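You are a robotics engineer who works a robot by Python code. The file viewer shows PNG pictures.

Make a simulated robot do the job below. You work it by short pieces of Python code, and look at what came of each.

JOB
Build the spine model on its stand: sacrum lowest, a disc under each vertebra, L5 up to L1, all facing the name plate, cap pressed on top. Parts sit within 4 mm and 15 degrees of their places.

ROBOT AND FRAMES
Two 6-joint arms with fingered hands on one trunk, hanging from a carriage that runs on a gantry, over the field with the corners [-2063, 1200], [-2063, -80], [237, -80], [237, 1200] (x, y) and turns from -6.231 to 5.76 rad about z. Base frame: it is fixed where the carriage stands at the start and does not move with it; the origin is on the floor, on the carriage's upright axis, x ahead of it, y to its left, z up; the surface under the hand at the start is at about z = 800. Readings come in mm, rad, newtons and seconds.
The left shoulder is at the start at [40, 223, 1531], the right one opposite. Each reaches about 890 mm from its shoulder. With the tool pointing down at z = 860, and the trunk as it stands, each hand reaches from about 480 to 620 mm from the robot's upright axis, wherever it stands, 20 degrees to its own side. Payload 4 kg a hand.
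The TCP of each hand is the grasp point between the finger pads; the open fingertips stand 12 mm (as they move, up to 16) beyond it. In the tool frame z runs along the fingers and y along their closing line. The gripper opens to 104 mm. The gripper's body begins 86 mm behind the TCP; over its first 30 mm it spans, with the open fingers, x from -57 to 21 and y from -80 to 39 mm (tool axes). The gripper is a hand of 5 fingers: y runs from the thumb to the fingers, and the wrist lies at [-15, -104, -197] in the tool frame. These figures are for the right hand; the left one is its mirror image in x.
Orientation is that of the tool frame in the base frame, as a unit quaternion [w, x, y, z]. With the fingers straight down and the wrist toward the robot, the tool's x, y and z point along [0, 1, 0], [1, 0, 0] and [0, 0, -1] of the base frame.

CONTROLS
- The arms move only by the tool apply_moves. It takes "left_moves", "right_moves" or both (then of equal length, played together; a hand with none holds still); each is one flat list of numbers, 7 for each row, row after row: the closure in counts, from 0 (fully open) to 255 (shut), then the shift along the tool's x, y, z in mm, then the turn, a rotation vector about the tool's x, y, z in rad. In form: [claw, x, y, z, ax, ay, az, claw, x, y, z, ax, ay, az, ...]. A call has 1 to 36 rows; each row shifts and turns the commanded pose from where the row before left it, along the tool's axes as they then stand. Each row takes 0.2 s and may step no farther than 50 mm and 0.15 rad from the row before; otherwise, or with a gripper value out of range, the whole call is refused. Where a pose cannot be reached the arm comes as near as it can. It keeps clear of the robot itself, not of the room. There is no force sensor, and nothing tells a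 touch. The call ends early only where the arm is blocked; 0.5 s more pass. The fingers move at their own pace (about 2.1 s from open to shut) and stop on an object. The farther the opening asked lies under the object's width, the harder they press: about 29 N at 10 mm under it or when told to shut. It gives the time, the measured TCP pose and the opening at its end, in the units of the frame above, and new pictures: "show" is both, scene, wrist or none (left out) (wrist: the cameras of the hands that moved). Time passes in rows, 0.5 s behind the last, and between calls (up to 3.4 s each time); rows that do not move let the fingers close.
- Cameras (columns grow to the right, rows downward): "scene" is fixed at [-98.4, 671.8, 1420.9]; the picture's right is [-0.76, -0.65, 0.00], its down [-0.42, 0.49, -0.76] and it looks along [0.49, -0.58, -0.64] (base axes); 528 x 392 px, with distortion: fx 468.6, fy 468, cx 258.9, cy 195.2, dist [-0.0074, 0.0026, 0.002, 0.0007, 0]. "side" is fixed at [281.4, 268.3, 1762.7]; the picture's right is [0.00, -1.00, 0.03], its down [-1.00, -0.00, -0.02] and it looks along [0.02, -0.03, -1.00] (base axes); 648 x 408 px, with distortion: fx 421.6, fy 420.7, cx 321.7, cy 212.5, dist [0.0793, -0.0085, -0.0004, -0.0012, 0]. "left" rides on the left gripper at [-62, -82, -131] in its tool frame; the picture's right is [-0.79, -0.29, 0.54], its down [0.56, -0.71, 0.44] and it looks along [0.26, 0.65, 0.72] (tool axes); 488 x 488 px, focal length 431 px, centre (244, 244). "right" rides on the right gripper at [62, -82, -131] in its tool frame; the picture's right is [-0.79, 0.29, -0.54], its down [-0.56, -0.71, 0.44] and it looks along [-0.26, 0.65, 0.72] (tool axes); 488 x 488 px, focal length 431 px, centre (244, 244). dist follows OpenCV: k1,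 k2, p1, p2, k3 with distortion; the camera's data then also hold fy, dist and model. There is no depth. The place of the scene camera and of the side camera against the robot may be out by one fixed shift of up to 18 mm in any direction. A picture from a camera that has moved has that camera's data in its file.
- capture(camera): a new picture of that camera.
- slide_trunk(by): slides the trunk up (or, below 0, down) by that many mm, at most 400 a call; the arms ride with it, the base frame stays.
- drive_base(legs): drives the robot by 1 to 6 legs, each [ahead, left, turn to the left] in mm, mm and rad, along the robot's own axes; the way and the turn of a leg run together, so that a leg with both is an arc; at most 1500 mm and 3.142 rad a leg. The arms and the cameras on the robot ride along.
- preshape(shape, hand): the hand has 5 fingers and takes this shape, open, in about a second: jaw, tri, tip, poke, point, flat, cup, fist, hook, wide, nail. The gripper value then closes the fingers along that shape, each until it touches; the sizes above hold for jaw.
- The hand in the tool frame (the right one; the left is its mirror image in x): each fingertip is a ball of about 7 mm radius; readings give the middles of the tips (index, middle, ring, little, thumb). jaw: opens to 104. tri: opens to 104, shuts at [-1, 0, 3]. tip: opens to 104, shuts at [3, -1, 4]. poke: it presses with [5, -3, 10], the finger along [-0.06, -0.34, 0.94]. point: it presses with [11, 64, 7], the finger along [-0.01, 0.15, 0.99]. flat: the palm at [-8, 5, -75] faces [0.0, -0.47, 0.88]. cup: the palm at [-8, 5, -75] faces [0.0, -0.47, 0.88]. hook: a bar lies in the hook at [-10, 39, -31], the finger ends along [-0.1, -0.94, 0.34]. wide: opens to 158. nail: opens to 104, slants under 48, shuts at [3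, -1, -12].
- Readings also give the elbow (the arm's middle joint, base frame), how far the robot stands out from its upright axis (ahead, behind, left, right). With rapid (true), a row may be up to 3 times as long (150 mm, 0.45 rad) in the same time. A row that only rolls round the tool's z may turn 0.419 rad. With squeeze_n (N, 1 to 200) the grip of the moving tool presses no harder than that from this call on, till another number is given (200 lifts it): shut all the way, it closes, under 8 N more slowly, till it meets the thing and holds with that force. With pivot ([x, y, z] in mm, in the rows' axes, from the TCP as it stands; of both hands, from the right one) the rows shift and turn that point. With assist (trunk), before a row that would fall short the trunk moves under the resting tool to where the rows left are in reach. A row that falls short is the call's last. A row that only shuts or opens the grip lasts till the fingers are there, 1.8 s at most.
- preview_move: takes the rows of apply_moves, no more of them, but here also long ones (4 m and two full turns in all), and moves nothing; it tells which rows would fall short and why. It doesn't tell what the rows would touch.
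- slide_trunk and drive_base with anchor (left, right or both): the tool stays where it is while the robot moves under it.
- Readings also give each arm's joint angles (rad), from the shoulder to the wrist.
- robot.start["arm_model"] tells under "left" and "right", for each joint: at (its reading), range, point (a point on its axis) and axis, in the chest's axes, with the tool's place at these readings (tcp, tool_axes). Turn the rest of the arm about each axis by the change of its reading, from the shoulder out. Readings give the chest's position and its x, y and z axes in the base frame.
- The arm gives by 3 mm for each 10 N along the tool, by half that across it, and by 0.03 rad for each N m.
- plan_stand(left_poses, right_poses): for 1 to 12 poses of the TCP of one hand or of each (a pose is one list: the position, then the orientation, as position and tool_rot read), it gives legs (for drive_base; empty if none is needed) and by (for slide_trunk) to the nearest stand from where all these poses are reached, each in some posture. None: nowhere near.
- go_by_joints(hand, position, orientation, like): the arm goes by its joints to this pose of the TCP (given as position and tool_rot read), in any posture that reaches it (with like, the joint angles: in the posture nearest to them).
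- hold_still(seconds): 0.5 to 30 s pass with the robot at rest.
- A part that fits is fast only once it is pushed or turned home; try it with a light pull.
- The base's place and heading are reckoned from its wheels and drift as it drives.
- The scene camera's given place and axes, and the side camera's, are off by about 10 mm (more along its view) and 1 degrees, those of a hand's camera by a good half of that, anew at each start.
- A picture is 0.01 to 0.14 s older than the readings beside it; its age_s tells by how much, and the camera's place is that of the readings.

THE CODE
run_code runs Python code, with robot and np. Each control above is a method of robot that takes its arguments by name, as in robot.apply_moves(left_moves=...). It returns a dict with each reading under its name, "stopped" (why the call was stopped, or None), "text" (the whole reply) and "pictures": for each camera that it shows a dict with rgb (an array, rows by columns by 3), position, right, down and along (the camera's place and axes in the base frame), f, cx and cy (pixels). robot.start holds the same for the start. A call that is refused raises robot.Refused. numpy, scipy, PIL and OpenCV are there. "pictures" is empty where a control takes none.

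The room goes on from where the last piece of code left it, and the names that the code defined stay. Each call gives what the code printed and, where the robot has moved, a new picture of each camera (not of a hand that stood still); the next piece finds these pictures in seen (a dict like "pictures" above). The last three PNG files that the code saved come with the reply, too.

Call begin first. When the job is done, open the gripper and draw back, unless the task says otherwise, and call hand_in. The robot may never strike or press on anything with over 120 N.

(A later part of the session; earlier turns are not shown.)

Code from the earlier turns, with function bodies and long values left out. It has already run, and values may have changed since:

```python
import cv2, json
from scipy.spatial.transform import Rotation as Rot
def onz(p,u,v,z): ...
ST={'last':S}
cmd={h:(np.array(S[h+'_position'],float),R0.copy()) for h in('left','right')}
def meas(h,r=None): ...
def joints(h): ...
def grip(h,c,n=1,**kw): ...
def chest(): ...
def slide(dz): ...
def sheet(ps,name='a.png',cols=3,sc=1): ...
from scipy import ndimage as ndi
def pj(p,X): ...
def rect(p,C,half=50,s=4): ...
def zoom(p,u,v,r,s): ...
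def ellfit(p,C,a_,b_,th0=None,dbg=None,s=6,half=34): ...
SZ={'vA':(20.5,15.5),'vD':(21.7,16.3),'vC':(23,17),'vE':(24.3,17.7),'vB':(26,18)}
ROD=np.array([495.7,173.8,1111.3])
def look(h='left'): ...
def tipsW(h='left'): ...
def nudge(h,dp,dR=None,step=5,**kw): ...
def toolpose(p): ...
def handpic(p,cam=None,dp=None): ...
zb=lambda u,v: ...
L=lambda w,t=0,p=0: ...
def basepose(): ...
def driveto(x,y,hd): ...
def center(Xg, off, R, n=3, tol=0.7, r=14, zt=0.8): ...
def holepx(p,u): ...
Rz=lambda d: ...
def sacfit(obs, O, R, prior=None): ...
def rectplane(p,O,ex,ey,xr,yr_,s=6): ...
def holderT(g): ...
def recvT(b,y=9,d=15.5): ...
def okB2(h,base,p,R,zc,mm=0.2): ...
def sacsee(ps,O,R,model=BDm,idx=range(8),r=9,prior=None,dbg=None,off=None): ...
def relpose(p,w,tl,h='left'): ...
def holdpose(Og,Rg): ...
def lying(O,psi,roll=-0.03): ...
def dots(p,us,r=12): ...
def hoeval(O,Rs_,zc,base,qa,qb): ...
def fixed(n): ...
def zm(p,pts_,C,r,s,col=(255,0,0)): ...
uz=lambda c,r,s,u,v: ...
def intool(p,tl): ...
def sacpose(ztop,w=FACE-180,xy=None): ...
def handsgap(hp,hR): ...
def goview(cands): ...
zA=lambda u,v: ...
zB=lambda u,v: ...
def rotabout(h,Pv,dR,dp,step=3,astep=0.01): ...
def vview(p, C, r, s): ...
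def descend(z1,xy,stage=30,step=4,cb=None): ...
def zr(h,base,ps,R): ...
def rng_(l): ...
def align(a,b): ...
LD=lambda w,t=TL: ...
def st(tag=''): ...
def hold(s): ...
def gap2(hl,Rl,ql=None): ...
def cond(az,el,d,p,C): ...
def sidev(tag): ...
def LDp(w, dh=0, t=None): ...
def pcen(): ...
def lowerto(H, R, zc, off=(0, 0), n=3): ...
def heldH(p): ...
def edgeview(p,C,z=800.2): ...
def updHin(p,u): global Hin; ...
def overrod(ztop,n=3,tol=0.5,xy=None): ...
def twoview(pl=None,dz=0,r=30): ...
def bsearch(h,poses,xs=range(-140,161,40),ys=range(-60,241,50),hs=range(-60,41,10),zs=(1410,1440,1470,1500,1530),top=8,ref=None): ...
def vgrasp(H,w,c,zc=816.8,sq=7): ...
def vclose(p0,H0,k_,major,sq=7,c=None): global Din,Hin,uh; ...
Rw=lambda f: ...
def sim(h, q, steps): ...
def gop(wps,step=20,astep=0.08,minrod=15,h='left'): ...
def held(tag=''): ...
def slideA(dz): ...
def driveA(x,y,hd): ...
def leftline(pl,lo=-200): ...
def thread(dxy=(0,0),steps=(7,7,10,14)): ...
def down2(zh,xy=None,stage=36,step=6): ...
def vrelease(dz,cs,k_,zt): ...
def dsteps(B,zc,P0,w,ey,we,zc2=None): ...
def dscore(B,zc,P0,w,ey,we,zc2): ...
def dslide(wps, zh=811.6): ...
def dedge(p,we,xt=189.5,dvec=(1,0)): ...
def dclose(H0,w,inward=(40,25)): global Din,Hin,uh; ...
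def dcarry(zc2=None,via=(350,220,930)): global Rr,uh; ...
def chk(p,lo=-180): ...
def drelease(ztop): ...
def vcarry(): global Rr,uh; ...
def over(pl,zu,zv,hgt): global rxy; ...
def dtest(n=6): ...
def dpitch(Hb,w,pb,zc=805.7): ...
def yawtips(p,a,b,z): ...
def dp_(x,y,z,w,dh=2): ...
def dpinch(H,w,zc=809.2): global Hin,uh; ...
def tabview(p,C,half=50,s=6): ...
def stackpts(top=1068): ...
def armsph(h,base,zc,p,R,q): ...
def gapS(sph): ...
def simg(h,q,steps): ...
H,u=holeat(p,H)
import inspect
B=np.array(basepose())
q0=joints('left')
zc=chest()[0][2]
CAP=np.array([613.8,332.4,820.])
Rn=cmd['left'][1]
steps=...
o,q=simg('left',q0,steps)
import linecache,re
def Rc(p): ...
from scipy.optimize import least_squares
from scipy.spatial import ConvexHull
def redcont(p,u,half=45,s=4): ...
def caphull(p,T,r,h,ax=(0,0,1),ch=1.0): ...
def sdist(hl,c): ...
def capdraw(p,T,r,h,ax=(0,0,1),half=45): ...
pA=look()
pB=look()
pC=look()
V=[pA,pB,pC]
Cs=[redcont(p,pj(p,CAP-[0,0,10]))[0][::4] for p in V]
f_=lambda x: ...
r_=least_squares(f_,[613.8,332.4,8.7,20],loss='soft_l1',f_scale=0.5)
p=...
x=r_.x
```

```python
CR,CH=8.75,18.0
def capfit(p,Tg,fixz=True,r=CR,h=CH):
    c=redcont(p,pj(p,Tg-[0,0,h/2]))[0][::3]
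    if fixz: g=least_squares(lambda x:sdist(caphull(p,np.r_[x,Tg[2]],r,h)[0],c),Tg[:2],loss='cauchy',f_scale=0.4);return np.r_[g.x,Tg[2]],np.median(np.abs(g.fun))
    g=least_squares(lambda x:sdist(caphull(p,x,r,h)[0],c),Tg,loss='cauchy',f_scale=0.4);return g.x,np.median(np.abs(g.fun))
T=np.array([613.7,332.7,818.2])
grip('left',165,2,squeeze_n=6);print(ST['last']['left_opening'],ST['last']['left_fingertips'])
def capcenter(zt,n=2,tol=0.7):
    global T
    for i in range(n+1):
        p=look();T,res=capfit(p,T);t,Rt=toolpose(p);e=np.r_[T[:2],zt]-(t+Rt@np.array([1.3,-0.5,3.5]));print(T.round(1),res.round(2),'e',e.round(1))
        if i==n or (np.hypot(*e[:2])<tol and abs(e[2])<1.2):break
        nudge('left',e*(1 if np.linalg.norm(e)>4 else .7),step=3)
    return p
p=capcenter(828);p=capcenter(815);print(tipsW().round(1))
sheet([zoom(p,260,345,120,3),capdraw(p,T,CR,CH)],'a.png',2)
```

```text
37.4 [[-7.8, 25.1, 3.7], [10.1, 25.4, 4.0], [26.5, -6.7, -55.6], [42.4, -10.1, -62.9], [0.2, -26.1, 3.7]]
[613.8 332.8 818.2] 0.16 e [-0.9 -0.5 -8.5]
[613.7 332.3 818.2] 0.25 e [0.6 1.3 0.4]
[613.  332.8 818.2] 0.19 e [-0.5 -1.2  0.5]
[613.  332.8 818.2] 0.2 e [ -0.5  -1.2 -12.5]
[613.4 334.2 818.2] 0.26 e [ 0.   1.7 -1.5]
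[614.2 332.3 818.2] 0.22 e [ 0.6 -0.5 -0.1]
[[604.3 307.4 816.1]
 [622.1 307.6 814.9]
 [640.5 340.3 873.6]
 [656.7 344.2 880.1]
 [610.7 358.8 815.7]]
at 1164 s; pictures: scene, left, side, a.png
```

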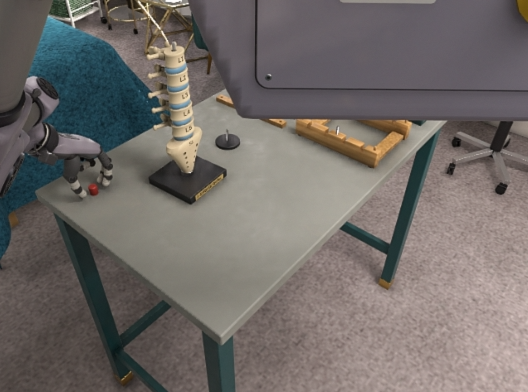

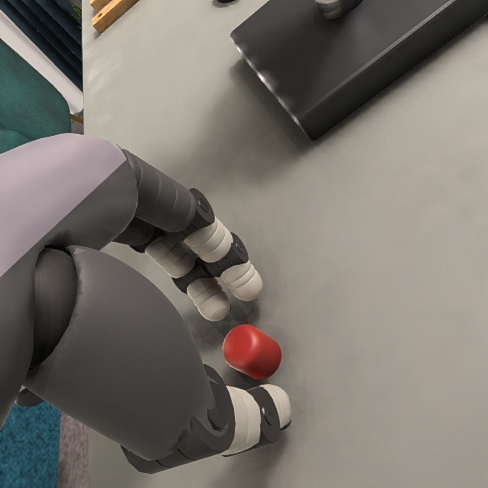

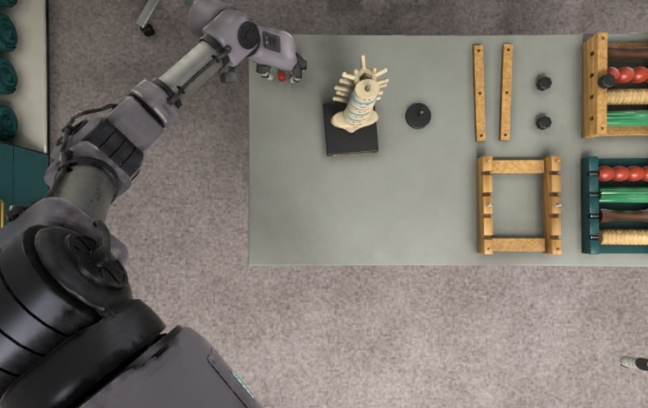

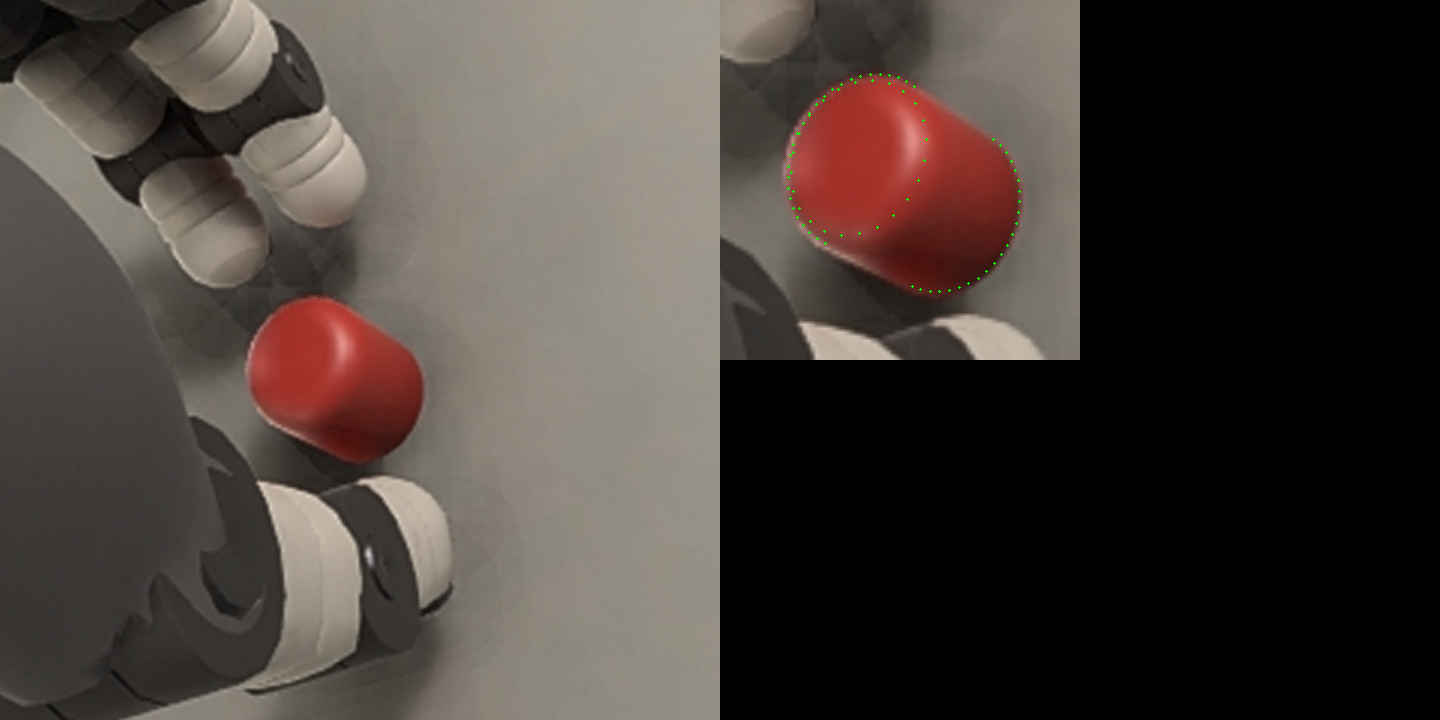

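```python
p0=capcenter(811.5,n=1);print(tipsW()[[0,1,4]].round(1))
grip('left',188,2,squeeze_n=5);print(ST['last']['left_opening']);pm=look()
grip('left',255,4,squeeze_n=5);print(ST['last']['left_opening'],ST['last']['left_fingertips'])
p1=look();T1c,res=capfit(p1,T);t1,R1=toolpose(p1);print(T1c.round(1),res,(R1.T@(T1c-t1)).round(1),tipsW()[[0,1,4]].round(1))
sheet([zoom(p0,260,335,80,3),zoom(pm,260,335,80,3),zoom(p1,260,335,80,3),capdraw(p1,T1c,CR,CH)],'a.png',4)
```

```text
[614.2 332.3 818.2] 0.22 e [ 0.6 -0.5 -3.6]
[613.9 331.8 818.2] 0.27 e [ 0.5 -0.  -1. ]
[[604.4 306.6 812.8]
 [622.3 306.8 811.6]
 [611.  358.  812.4]]
29.3
11.2 [[-6.2, 8.4, 3.9], [10.0, 11.1, 3.9], [25.3, -6.8, -59.4], [41.7, -8.5, -65.8], [-0.2, -16.5, 3.0]]
[614.  332.9 818.2] 0.7045512830701455 [ 1.6 -1.3 -2.3] [[605.5 323.7 812.5]
 [621.8 321.5 811.7]
 [610.9 348.8 813.1]]
at 1168 s; pictures: scene, left, side, a.png
```

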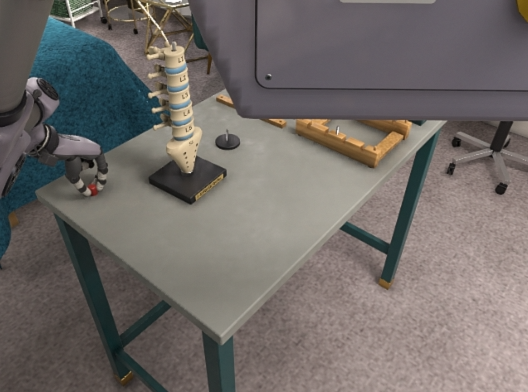

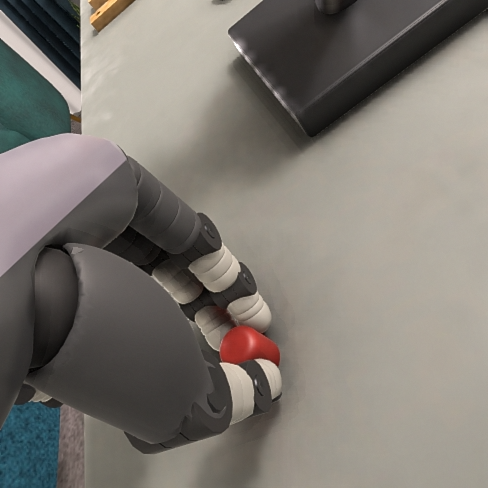

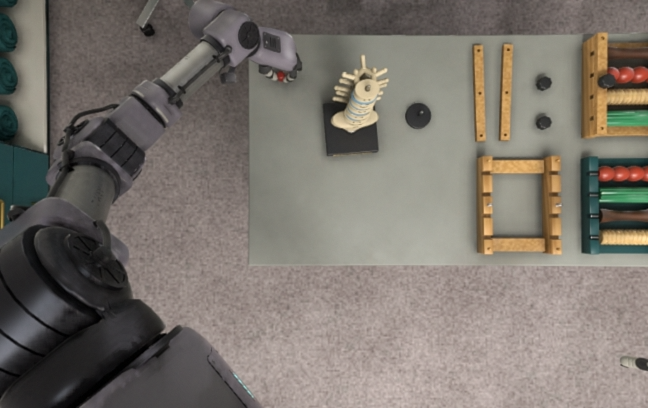

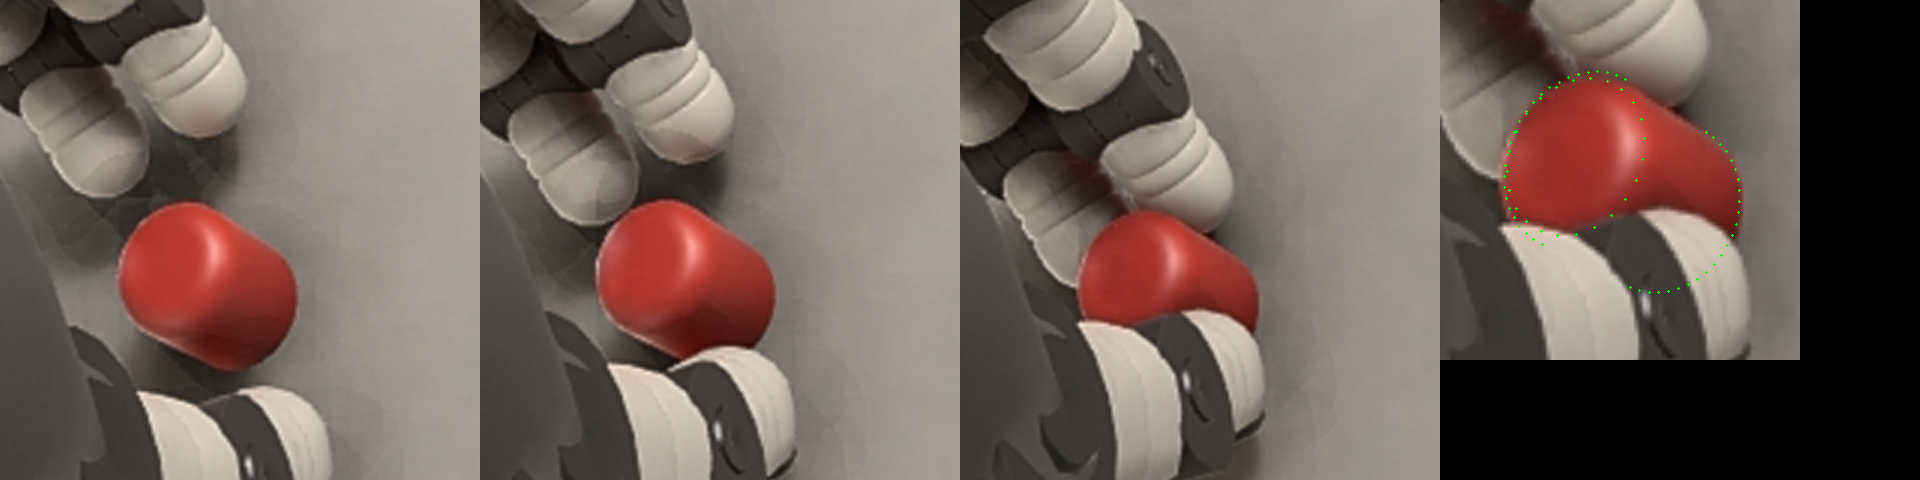

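```python
def capcont(p):
    c=redcont(p,(250,350))[0]
    keep=(c[:,1]<354)|((c[:,0]>278)&(c[:,1]<362))|((c[:,0]<221.5)&(c[:,1]<358))
    return c[keep][::2]
def capin(p,Tt0,free=False):
    t,R=toolpose(p);c=capcont(p)
    def mk_(x): 
        ax=R@axin;T_=t+R@Tt0
        if free: ax=ax+[x[2],x[3],0]
        return T_+[x[0],x[1],0],ax/np.linalg.norm(ax)
    g=least_squares(lambda x:sdist(caphull(p,mk_(x)[0],CR,CH,mk_(x)[1])[0],c),np.zeros(4 if free else 2),loss='cauchy',f_scale=0.4,diff_step=None,x_scale=[1,1,.05,.05][:4 if free else 2])
    T_,ax=mk_(g.x);return T_,ax,np.median(np.abs(g.fun))
axin=R1.T@np.array([0,0,1.]);Tin=R1.T@(T1c-t1)
for fr in (False,True):
    a,b,c_=capin(p1,Tin,fr);print(a.round(1),b.round(3),c_.round(2),(R1.T@(a-t1)).round(1))
a,b,_=capin(p1,Tin);Tin=R1.T@(a-t1)
nudge('left',(0,0,10),step=3);p2=look();hold(2);p3=look()
for p in (p2,p3):
    t,R=toolpose(p)
    for fr in (False,True):
        a,b,c_=capin(p,Tin,fr);print(a.round(1),b.round(3),c_.round(2),(R.T@(a-t)).round(1))
print(ST['last']['left_opening'],ST['last']['left_fingertips'])
t,R=toolpose(p3);sc=fixed('scene');u=pj(sc,t)
sheet([zoom(p1,255,345,50,4),zoom(p3,255,345,50,4),capdraw(p3,t+R@Tin,CR,CH,R@axin),zoom(sc,u[0],u[1],22,9)],'a.png',4)
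```

```text
[614.  333.  818.2] [-0.  0.  1.] 0.39 [ 1.6 -1.3 -2.3]
[614.4 332.6 818.2] [ 0.033 -0.045  0.998] 0.28 [ 2.  -1.  -2.3]
[614.5 333.3 828.1] [-0. -0.  1.] 0.55 [ 1.6 -1.7 -2.3]
[615.3 332.7 828.1] [ 0.073 -0.081  0.994] 0.28 [ 2.4 -1.  -2.3]
[614.7 333.3 828.1] [-0.  0.  1.] 0.57 [ 1.6 -1.7 -2.3]
[615.5 332.7 828.1] [ 0.075 -0.079  0.994] 0.27 [ 2.4 -1.  -2.3]
10.6 [[-6.2, 8.4, 3.9], [10.0, 11.1, 3.9], [26.6, -6.3, -60.3], [41.6, -9.3, -66.5], [-0.2, -16.5, 3.0]]
at 1171 s; pictures: scene, left, side, a.png
```

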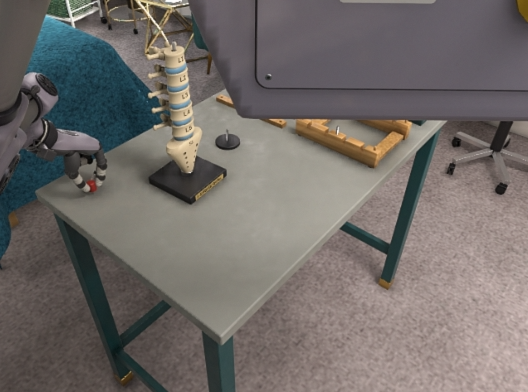

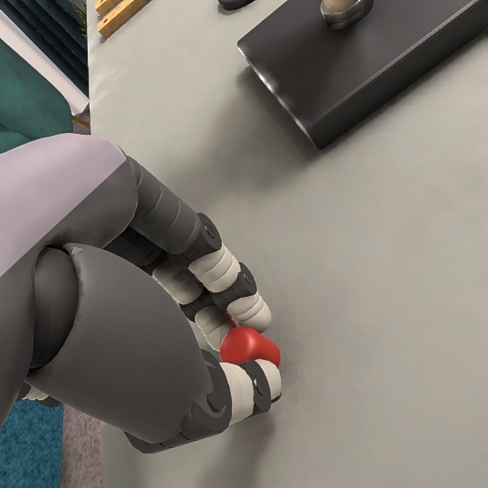

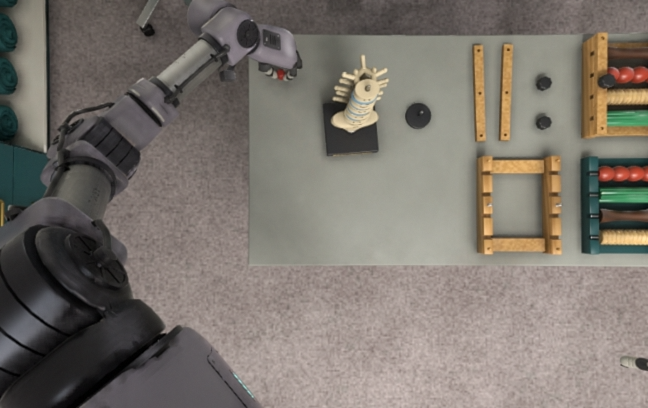

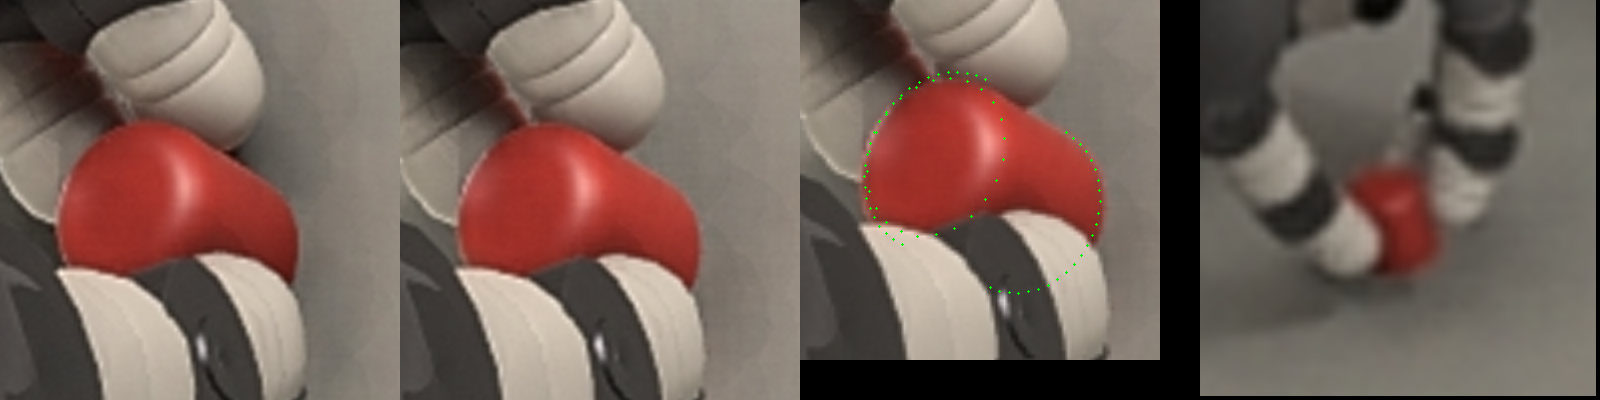

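```python
Rk=cmd['left'][1];pref=p3
gop([(np.array([614,333,915.]),None)],step=10,minrod=10)
slide(25)
print(chest()[0])
Bb=np.array(basepose());zz=chest()[0][2]
W=[np.array([630,290,1040.]),np.array([615,200,1135.]),np.array([560,178,1140.]),np.array([525,174,1140.])]
o,q=simg('left',joints('left'),[(Bb,zz,cmd['left'][0],Rk)]+[(Bb,zz,w_,Rk) for w_ in W]);print(o)
p=look();t,R=toolpose(p);a,b,c_=capin(p,Tin,True);print(a.round(1),b.round(3),c_.round(2),(R.T@(a-t)).round(1),ST['last']['left_opening'])
```

```text
trunk [14.6, 363.3, 1455.0] [-1.9  0.1  0. ] None
[  14.6  363.3 1455. ]
[[  -0.     -0.     -0.     -0.  ]
 [   0.69    0.45    0.34    0.27]
 [   0.28    0.28    0.29    0.27]
 [   0.8     0.63    0.48    0.38]
 [  99.9    96.24  106.32   91.8 ]
 [ 222.04  317.88  294.1   277.2 ]
 [-712.39 -690.19 -590.59 -564.98]]
[614.2 334.2 941.8] [-0.011 -0.078  0.997] 0.16 [ 1.8 -1.3 -2.3] 10.1
at 1174 s; pictures: scene, right, left, side
```

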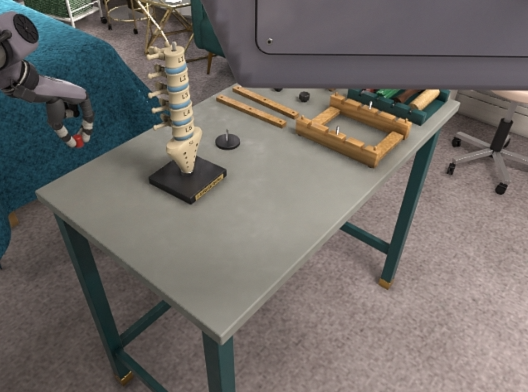

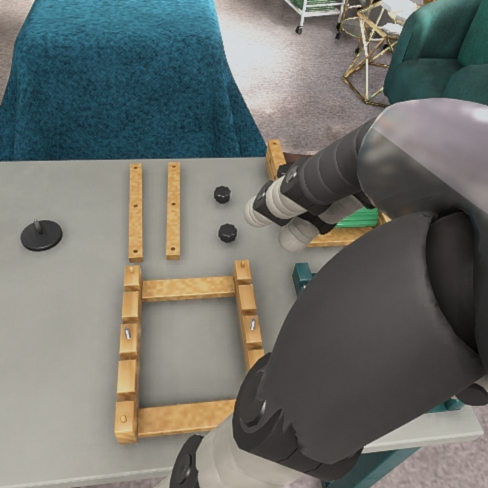

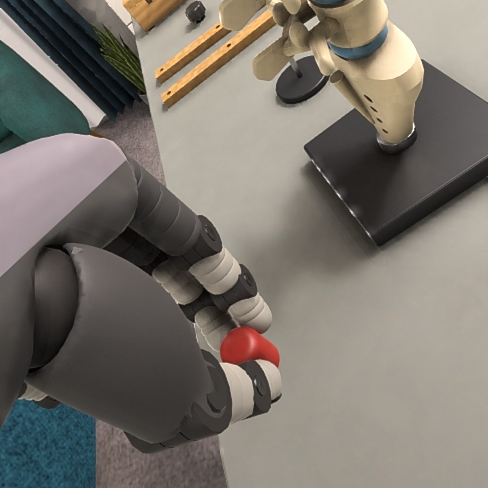

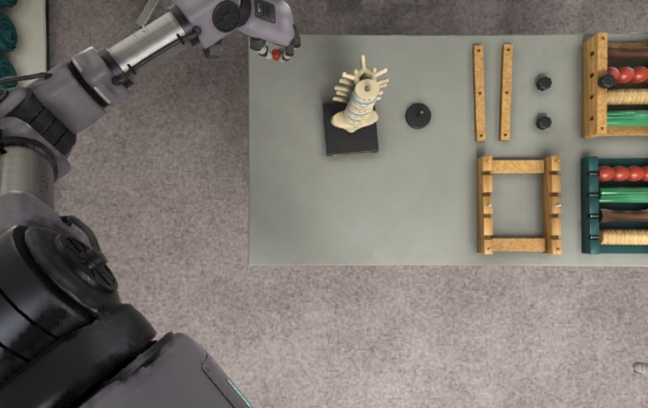

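```python
p4=p;hold(2);p5=look();t,R=toolpose(p5);a,b,c_=capin(p5,Tin,True);print(a.round(1),b.round(3),c_.round(2),(R.T@(a-t)).round(1),ST['last']['left_opening'],ST['last']['left_fingertips'])
sc=fixed('scene');u=pj(sc,t);sd=fixed('side');u2=pj(sd,t)
sheet([zoom(p1,255,345,40,5),zoom(p3,255,345,40,5),zoom(p4,255,345,40,5),zoom(p5,255,345,40,5),capdraw(p5,a,CR,CH,b),zoom(sc,u[0],u[1],20,10),zoom(sd,u2[0],u2[1],20,10)],'a.png',4)
```

```text
[614.2 334.1 941.9] [ 0.008 -0.081  0.997] 0.2 [ 1.9 -1.2 -2.3] 9.6 [[-6.2, 8.4, 3.9], [10.2, 9.8, 3.8], [26.6, -6.3, -60.3], [41.6, -9.3, -66.5], [-0.2, -16.5, 3.0]]
at 1176 s; pictures: scene, side, a.png
```

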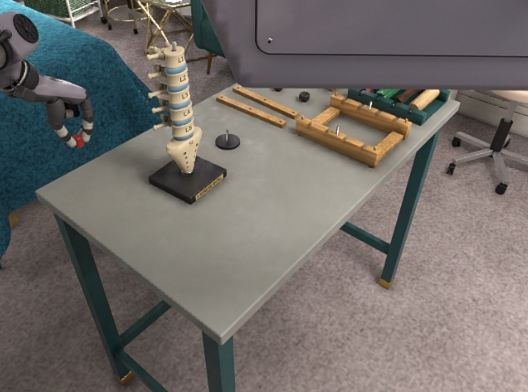

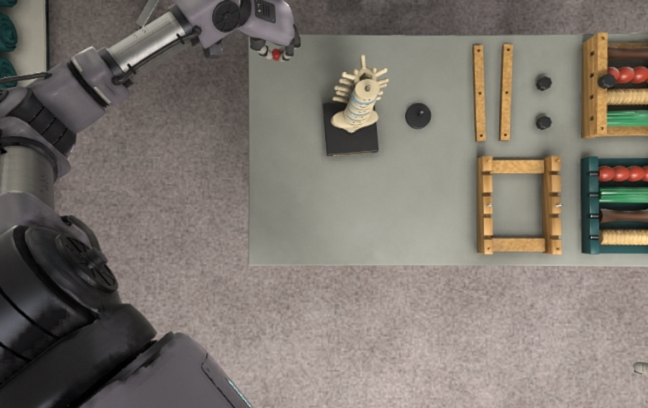

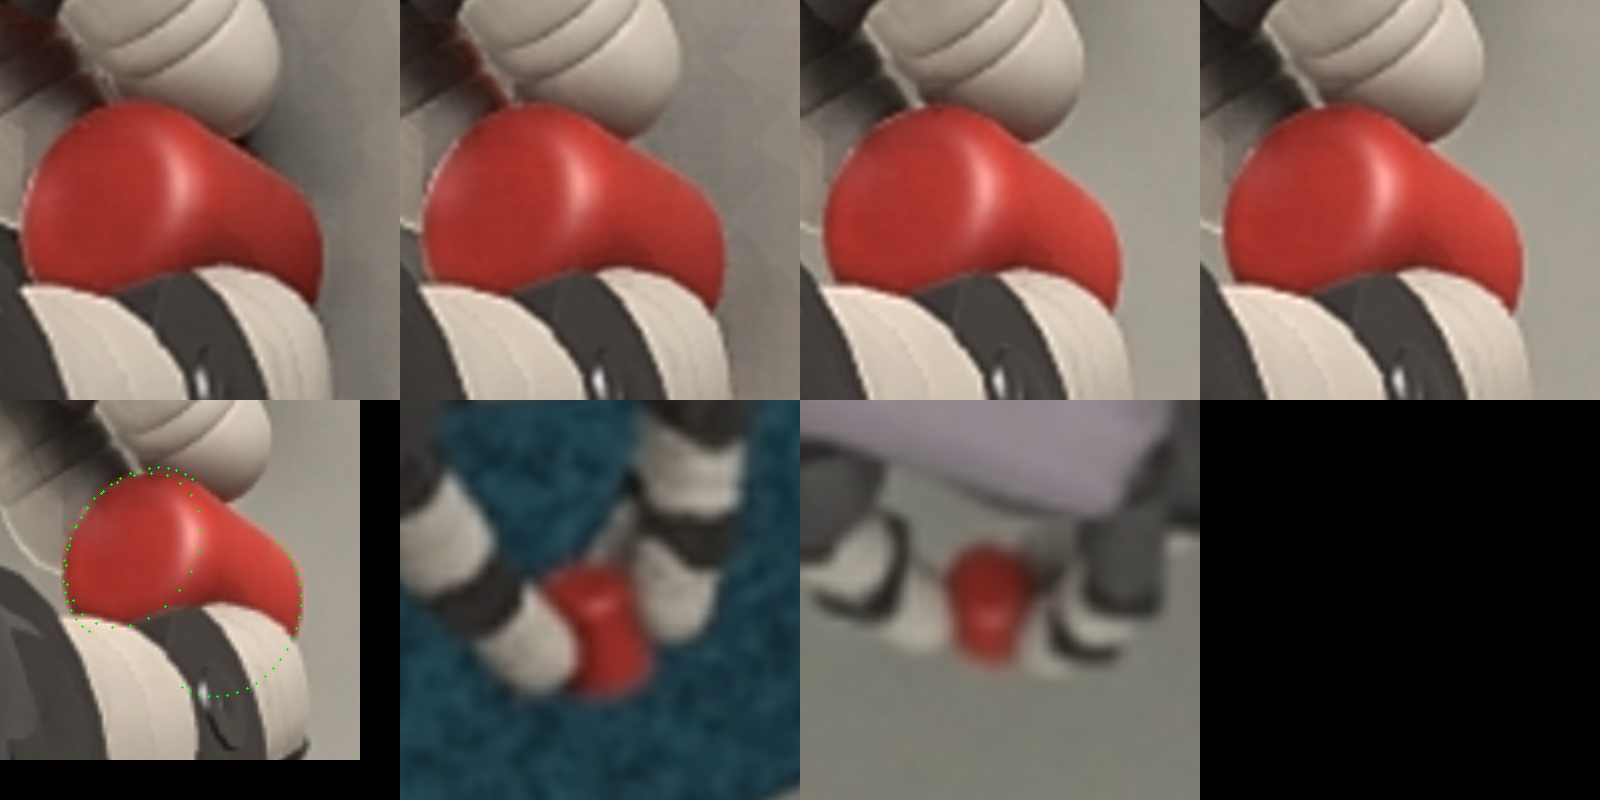

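```python
gop([(w_,None) for w_ in W],step=12,minrod=5)
p=look();t,R=toolpose(p);a,b,c_=capin(p,Tin,True);print(a.round(1),b.round(3),c_.round(2),(R.T@(a-t)).round(1),ST['last']['left_opening'],ST['last']['left_fingertips'])
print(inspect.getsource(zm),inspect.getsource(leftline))
u=pj(p,ROD);print(u)
sc=fixed('scene');us=pj(sc,ROD);sd=fixed('side');u2=pj(sd,ROD)
sheet([zoom(p,255,345,40,5),zm(p,ROD) if False else zoom(p,u[0],u[1],20,10),zoom(sc,us[0],us[1],30,7),zoom(sd,u2[0],u2[1],30,7)],'a.png',4)
```

```text
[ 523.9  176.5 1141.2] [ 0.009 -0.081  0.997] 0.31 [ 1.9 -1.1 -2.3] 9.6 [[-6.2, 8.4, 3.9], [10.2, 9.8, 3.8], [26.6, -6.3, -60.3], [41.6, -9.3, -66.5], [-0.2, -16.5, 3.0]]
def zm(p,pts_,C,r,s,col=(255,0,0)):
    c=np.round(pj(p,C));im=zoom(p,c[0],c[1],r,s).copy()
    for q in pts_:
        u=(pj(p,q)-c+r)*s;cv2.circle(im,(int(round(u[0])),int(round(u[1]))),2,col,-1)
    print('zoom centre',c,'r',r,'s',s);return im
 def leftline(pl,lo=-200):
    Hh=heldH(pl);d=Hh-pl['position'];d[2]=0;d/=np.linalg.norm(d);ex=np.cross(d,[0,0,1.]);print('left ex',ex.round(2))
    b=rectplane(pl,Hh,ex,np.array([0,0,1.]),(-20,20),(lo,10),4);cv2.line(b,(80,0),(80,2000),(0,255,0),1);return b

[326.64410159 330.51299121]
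at 1183 s; pictures: scene, left, side, a.png
```

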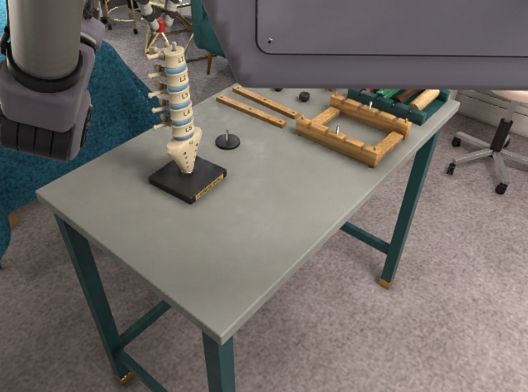

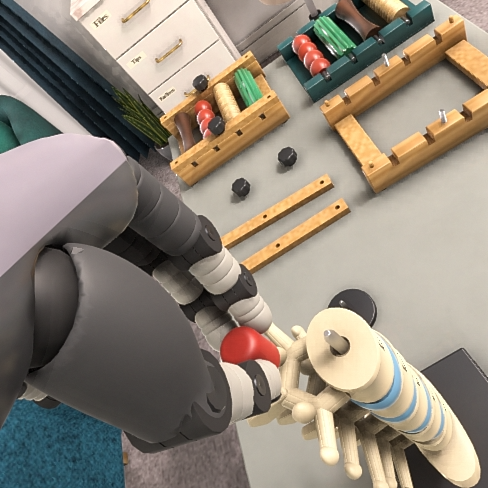

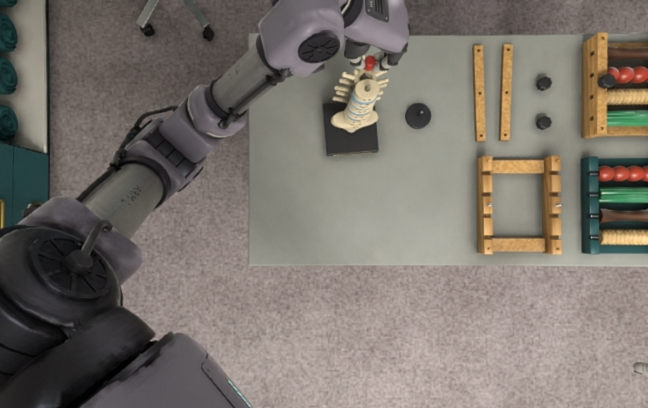

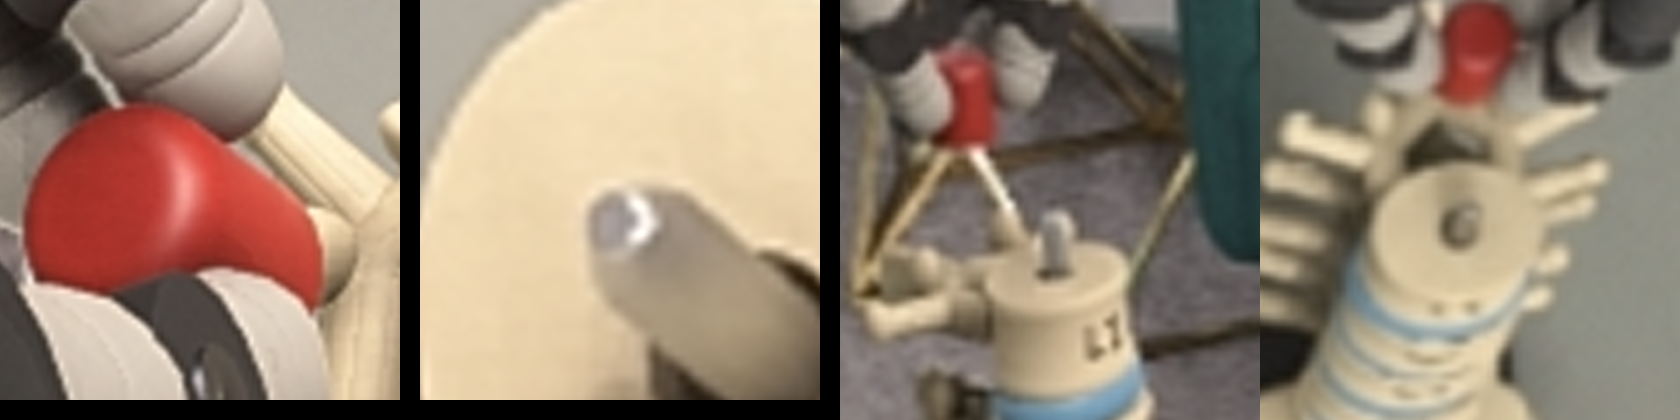

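```python
print(onz(p,326.6,332.7,1111.3).round(1))
def capB(p):
    a,b,c_=capin(p,Tin,True);a2,b2,_=capin(p,Tin,False)
    return 0.7*(a-CH*b)+0.3*(a2-CH*b2),b
pv0=p
Bm,ax=capB(p);print(Bm.round(1))
nudge('left',np.array([508,174.3,1115.5])-Bm,Rot.from_rotvec([-0.035,0,0]).as_matrix(),step=4)
p=look();Bm,ax=capB(p);print(Bm.round(1),ax.round(3),ST['last']['left_opening'])
sc=fixed('scene');us=pj(sc,ROD);sd=fixed('side');u2=pj(sd,ROD)
sheet([zoom(p,275,345,60,4),zm(p,[ROD],ROD,20,10),zoom(sc,us[0],us[1],25,9),zoom(sd,u2[0],u2[1],25,9)],'a.png',4)
```

```text
[ 496.1  174.7 1111.3]
[ 523.7  177.7 1123.3]
[ 508.9  172.4 1115.4] [ 0.003 -0.071  0.997] 9.6
zoom centre [293. 353.] r 20 s 10
at 1184 s; pictures: scene, left, side, a.png
```

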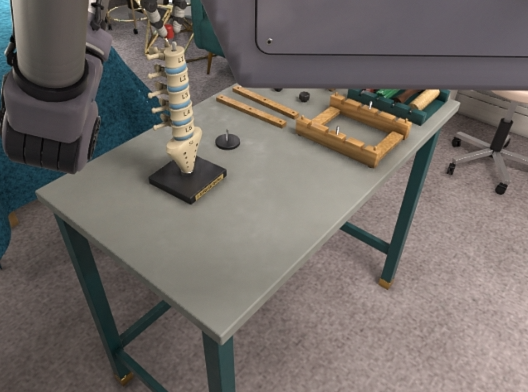

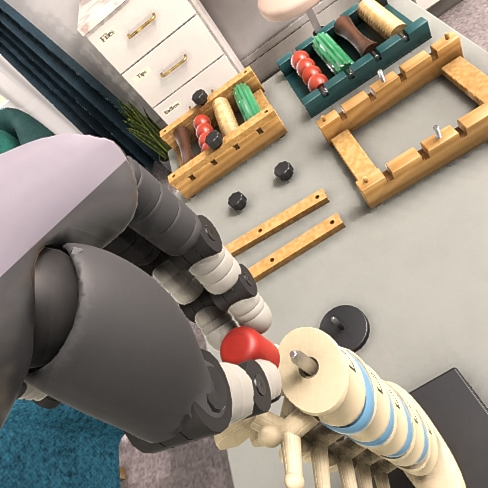

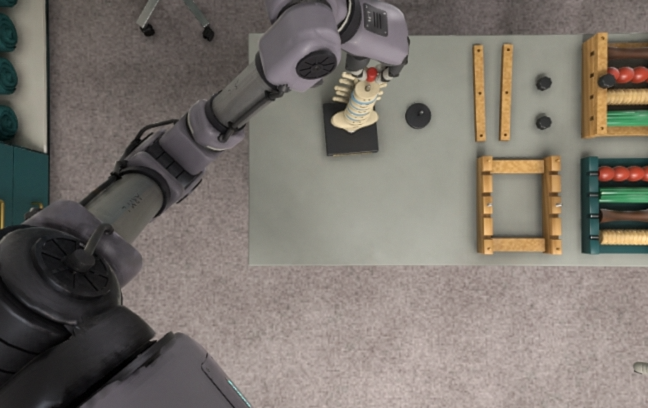

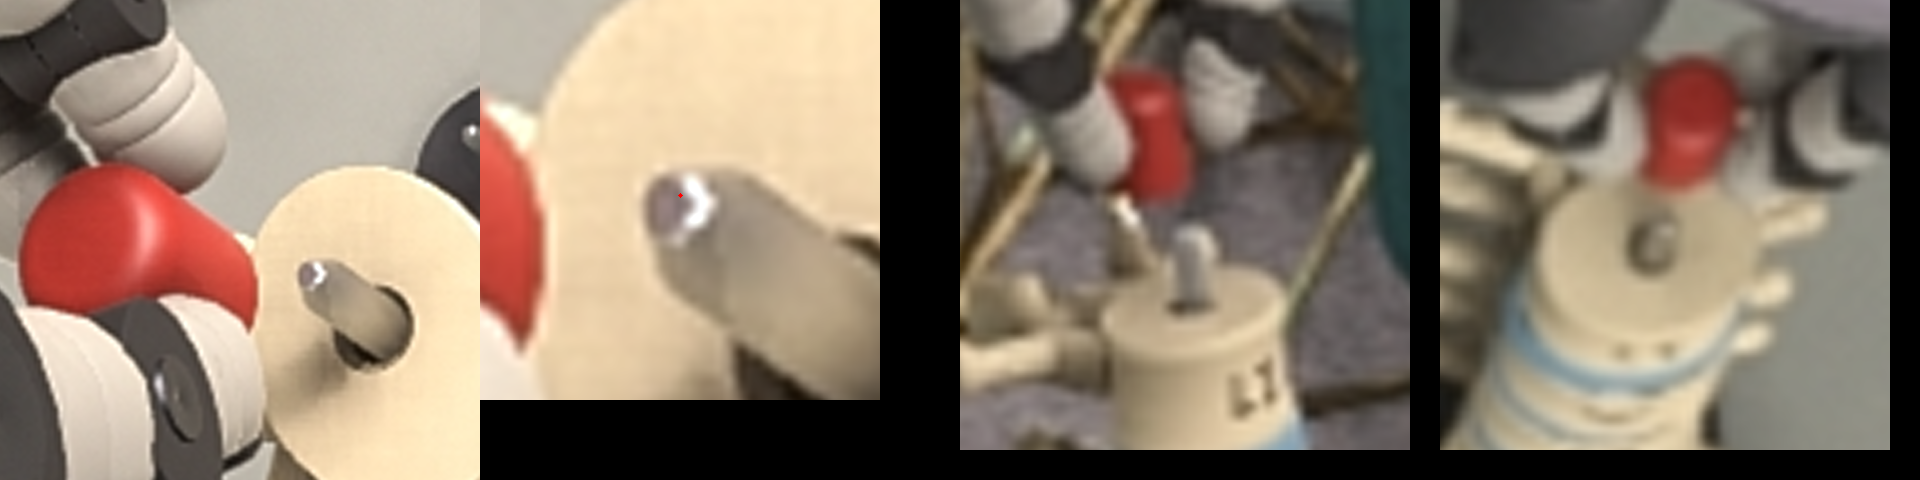

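```python
pv1=p;RT=onz(p,292.8,353.9,1111.3);print(RT.round(1))
def rimfit(p,e0,zt=1093.7,arc=(120,290),dbg=None):
    # shift of L1's rim (visible front arc) against a known ellipse e0=(x,y,deg,2a,2b)
    C=np.r_[e0[:2],zt];half,s=34,6;im=rect(p,C,half,s).astype(np.float32);g=cv2.GaussianBlur(im,(0,0),1.5)
    G=np.sqrt(sum(cv2.Sobel(g[...,c],cv2.CV_32F,1,0)**2+cv2.Sobel(g[...,c],cv2.CV_32F,0,1)**2 for c in range(3)))
    t=np.linspace(0,2*np.pi,180,endpoint=False);th=np.radians(e0[2]);ex,ey=e0[3]/2*np.cos(t),e0[4]/2*np.sin(t);X=np.cos(th)*ex-np.sin(th)*ey;Y=np.sin(th)*ex+np.cos(th)*ey
    an=np.degrees(np.arctan2(Y,X))%360;k=(an>arc[0])&(an<arc[1]);X,Y=X[k],Y[k]
    best=max(((np.sqrt(ndi.map_coordinates(G,[(half-X-dx)*s,(half-Y-dy)*s],order=1)).mean(),dx,dy) for dx in np.arange(-2.5,2.51,.1) for dy in np.arange(-2.5,2.51,.1)))
    if dbg is not None:
        o=np.clip(im,0,255).astype(np.uint8).copy()
        for a,b in zip((half-Y-best[2])*s,(half-X-best[1])*s):cv2.circle(o,(int(round(a)),int(round(b))),1,(0,160,0),-1)
        dbg.append(o)
    return np.array(best[1:])
dbg=[];eL1=ellfit(pv1,np.r_[ROD[:2],1093.7],*SZ['vA'],95,dbg=dbg);print(eL1.round(1));d0=rimfit(pv1,eL1,dbg=dbg);print(d0)
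nudge('left',np.r_[RT[:2],1114.8]-Bm,step=3)
p=look();Bm,ax=capB(p);d1=rimfit(p,eL1,dbg=dbg);print(Bm.round(1),ax.round(3),d1,'e',(RT[:2]+d1-d0-Bm[:2]).round(1))
sc=fixed('scene');us=pj(sc,ROD);sd=fixed('side');u2=pj(sd,ROD)
sheet(dbg+[zoom(p,275,355,55,4),zoom(sc,us[0],us[1],22,10),zoom(sd,u2[0],u2[1],22,10)],'a.png',3)
```

```text
[ 496.   174.3 1111.3]
[496.3 174.8  98.4  41.8  31.7]
[0. 0.]
[ 494.8  174.3 1115.6] [ 0.006 -0.073  0.997] [ 0.  -0.5] e [ 1.2 -0.5]
at 1185 s; pictures: scene, left, side, a.png
```

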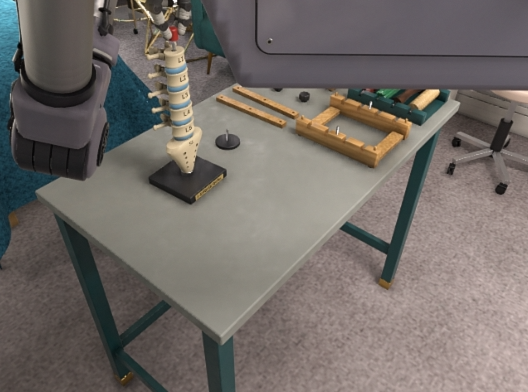

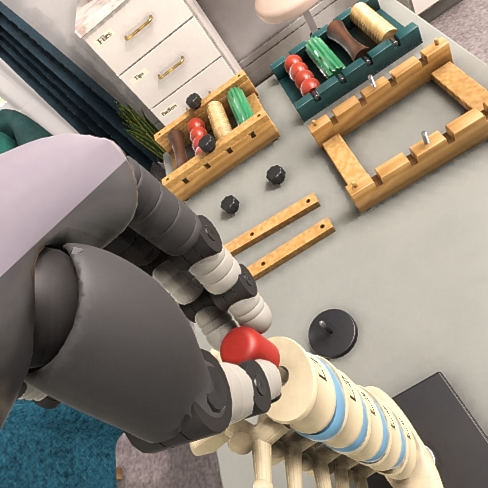

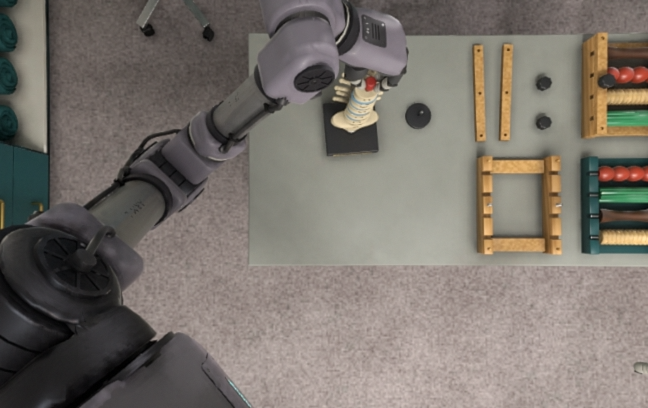

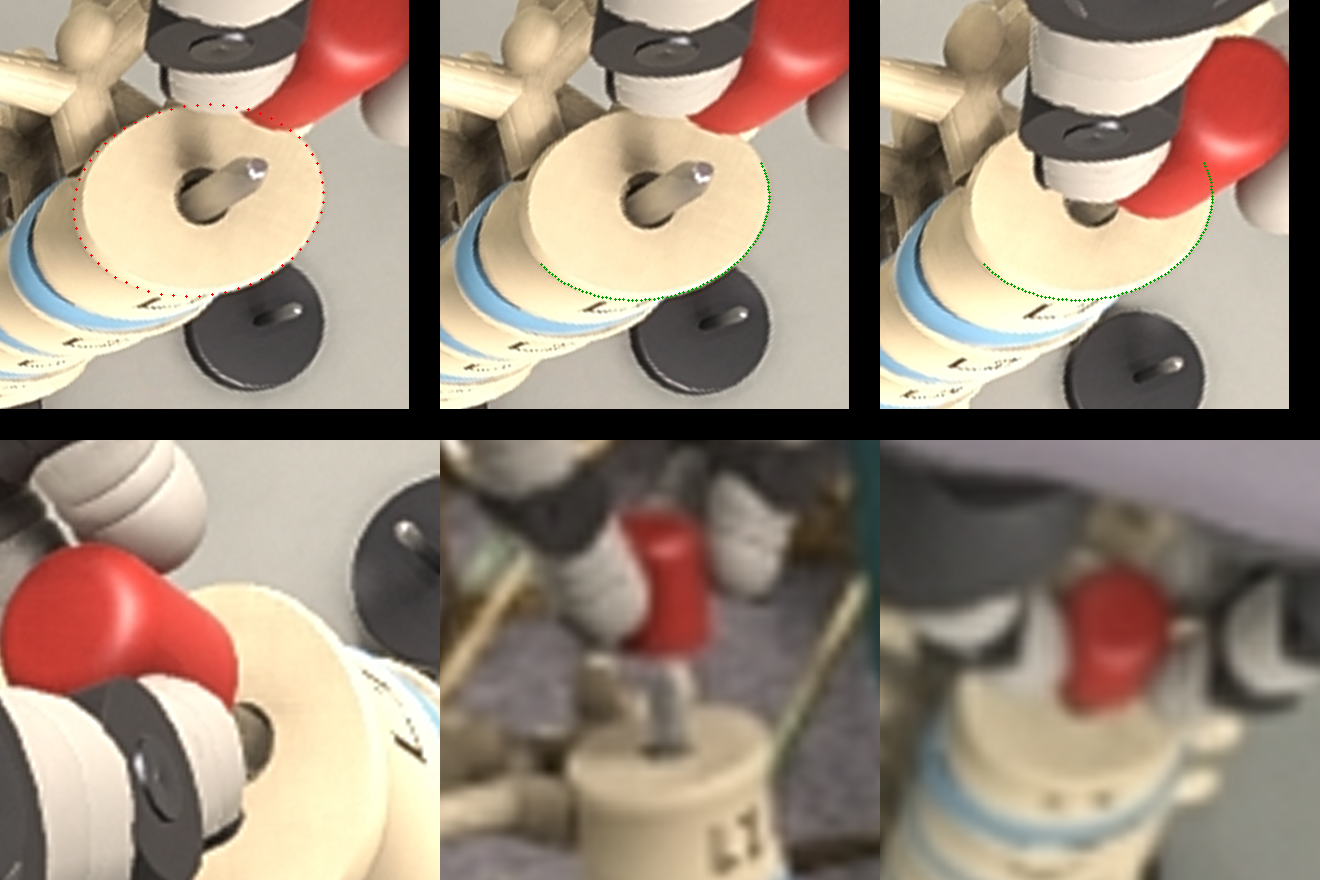

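```python
def capstep(dp,step=1.2):
    nudge('left',dp,step=step);p=look();t,R=toolpose(p);a,b,c_=capin(p,Tin,True);Bm,_=capB(p);d1=rimfit(p,eL1,arc=(120,260))
    print('B',Bm.round(1),'ax',b.round(2),'in',(R.T@(a-t)).round(1),'e',(RT[:2]+d1-Bm[:2]).round(1),'lag',(meas('left')[0]-cmd['left'][0]).round(1),ST['last']['left_opening'])
    sc=fixed('scene');us=pj(sc,ROD);return p,R.T@(a-t),np.vstack([zoom(p,265,350,55,4),zoom(sc,us[0],us[1],22,10)]),RT[:2]+d1-Bm[:2]
ims=[]
p,i0,im,e=capstep((0.9,-0.3,-1.5));ims.append(im)
if np.linalg.norm(e)<1.3:
    for s_ in (3,3,3):
        p,i1,im,e=capstep((*np.clip(0.5*e,-.5,.5),-s_));ims.append(im)
        if np.linalg.norm(i1-i0)>1.0: print('halt');break
sheet(ims,'a.png',4)
```

```text
B [ 495.2  175.1 1114.5] ax [ 0.01 -0.07  1.  ] in [ 1.9 -0.9 -2.3] e [-0.1 -1.1] lag [-3.8 -0.1  0.5] 9.6
B [ 495.3  173.7 1111.4] ax [ 0.01 -0.07  1.  ] in [ 1.9 -0.9 -2.3] e [0.  0.7] lag [-4.1  0.   0.7] 9.6
B [ 494.9  174.3 1108.5] ax [ 0.01 -0.07  1.  ] in [ 1.9 -0.9 -2.3] e [ 0.5 -0. ] lag [-4.1  0.6 -0.5] 9.6
B [ 496.3  173.7 1105.2] ax [ 0.01 -0.07  1.  ] in [ 1.9 -0.9 -2.3] e [-0.   0.5] lag [-2.8 -0.5 -0.1] 9.6
at 1189 s; pictures: scene, left, side, a.png
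```

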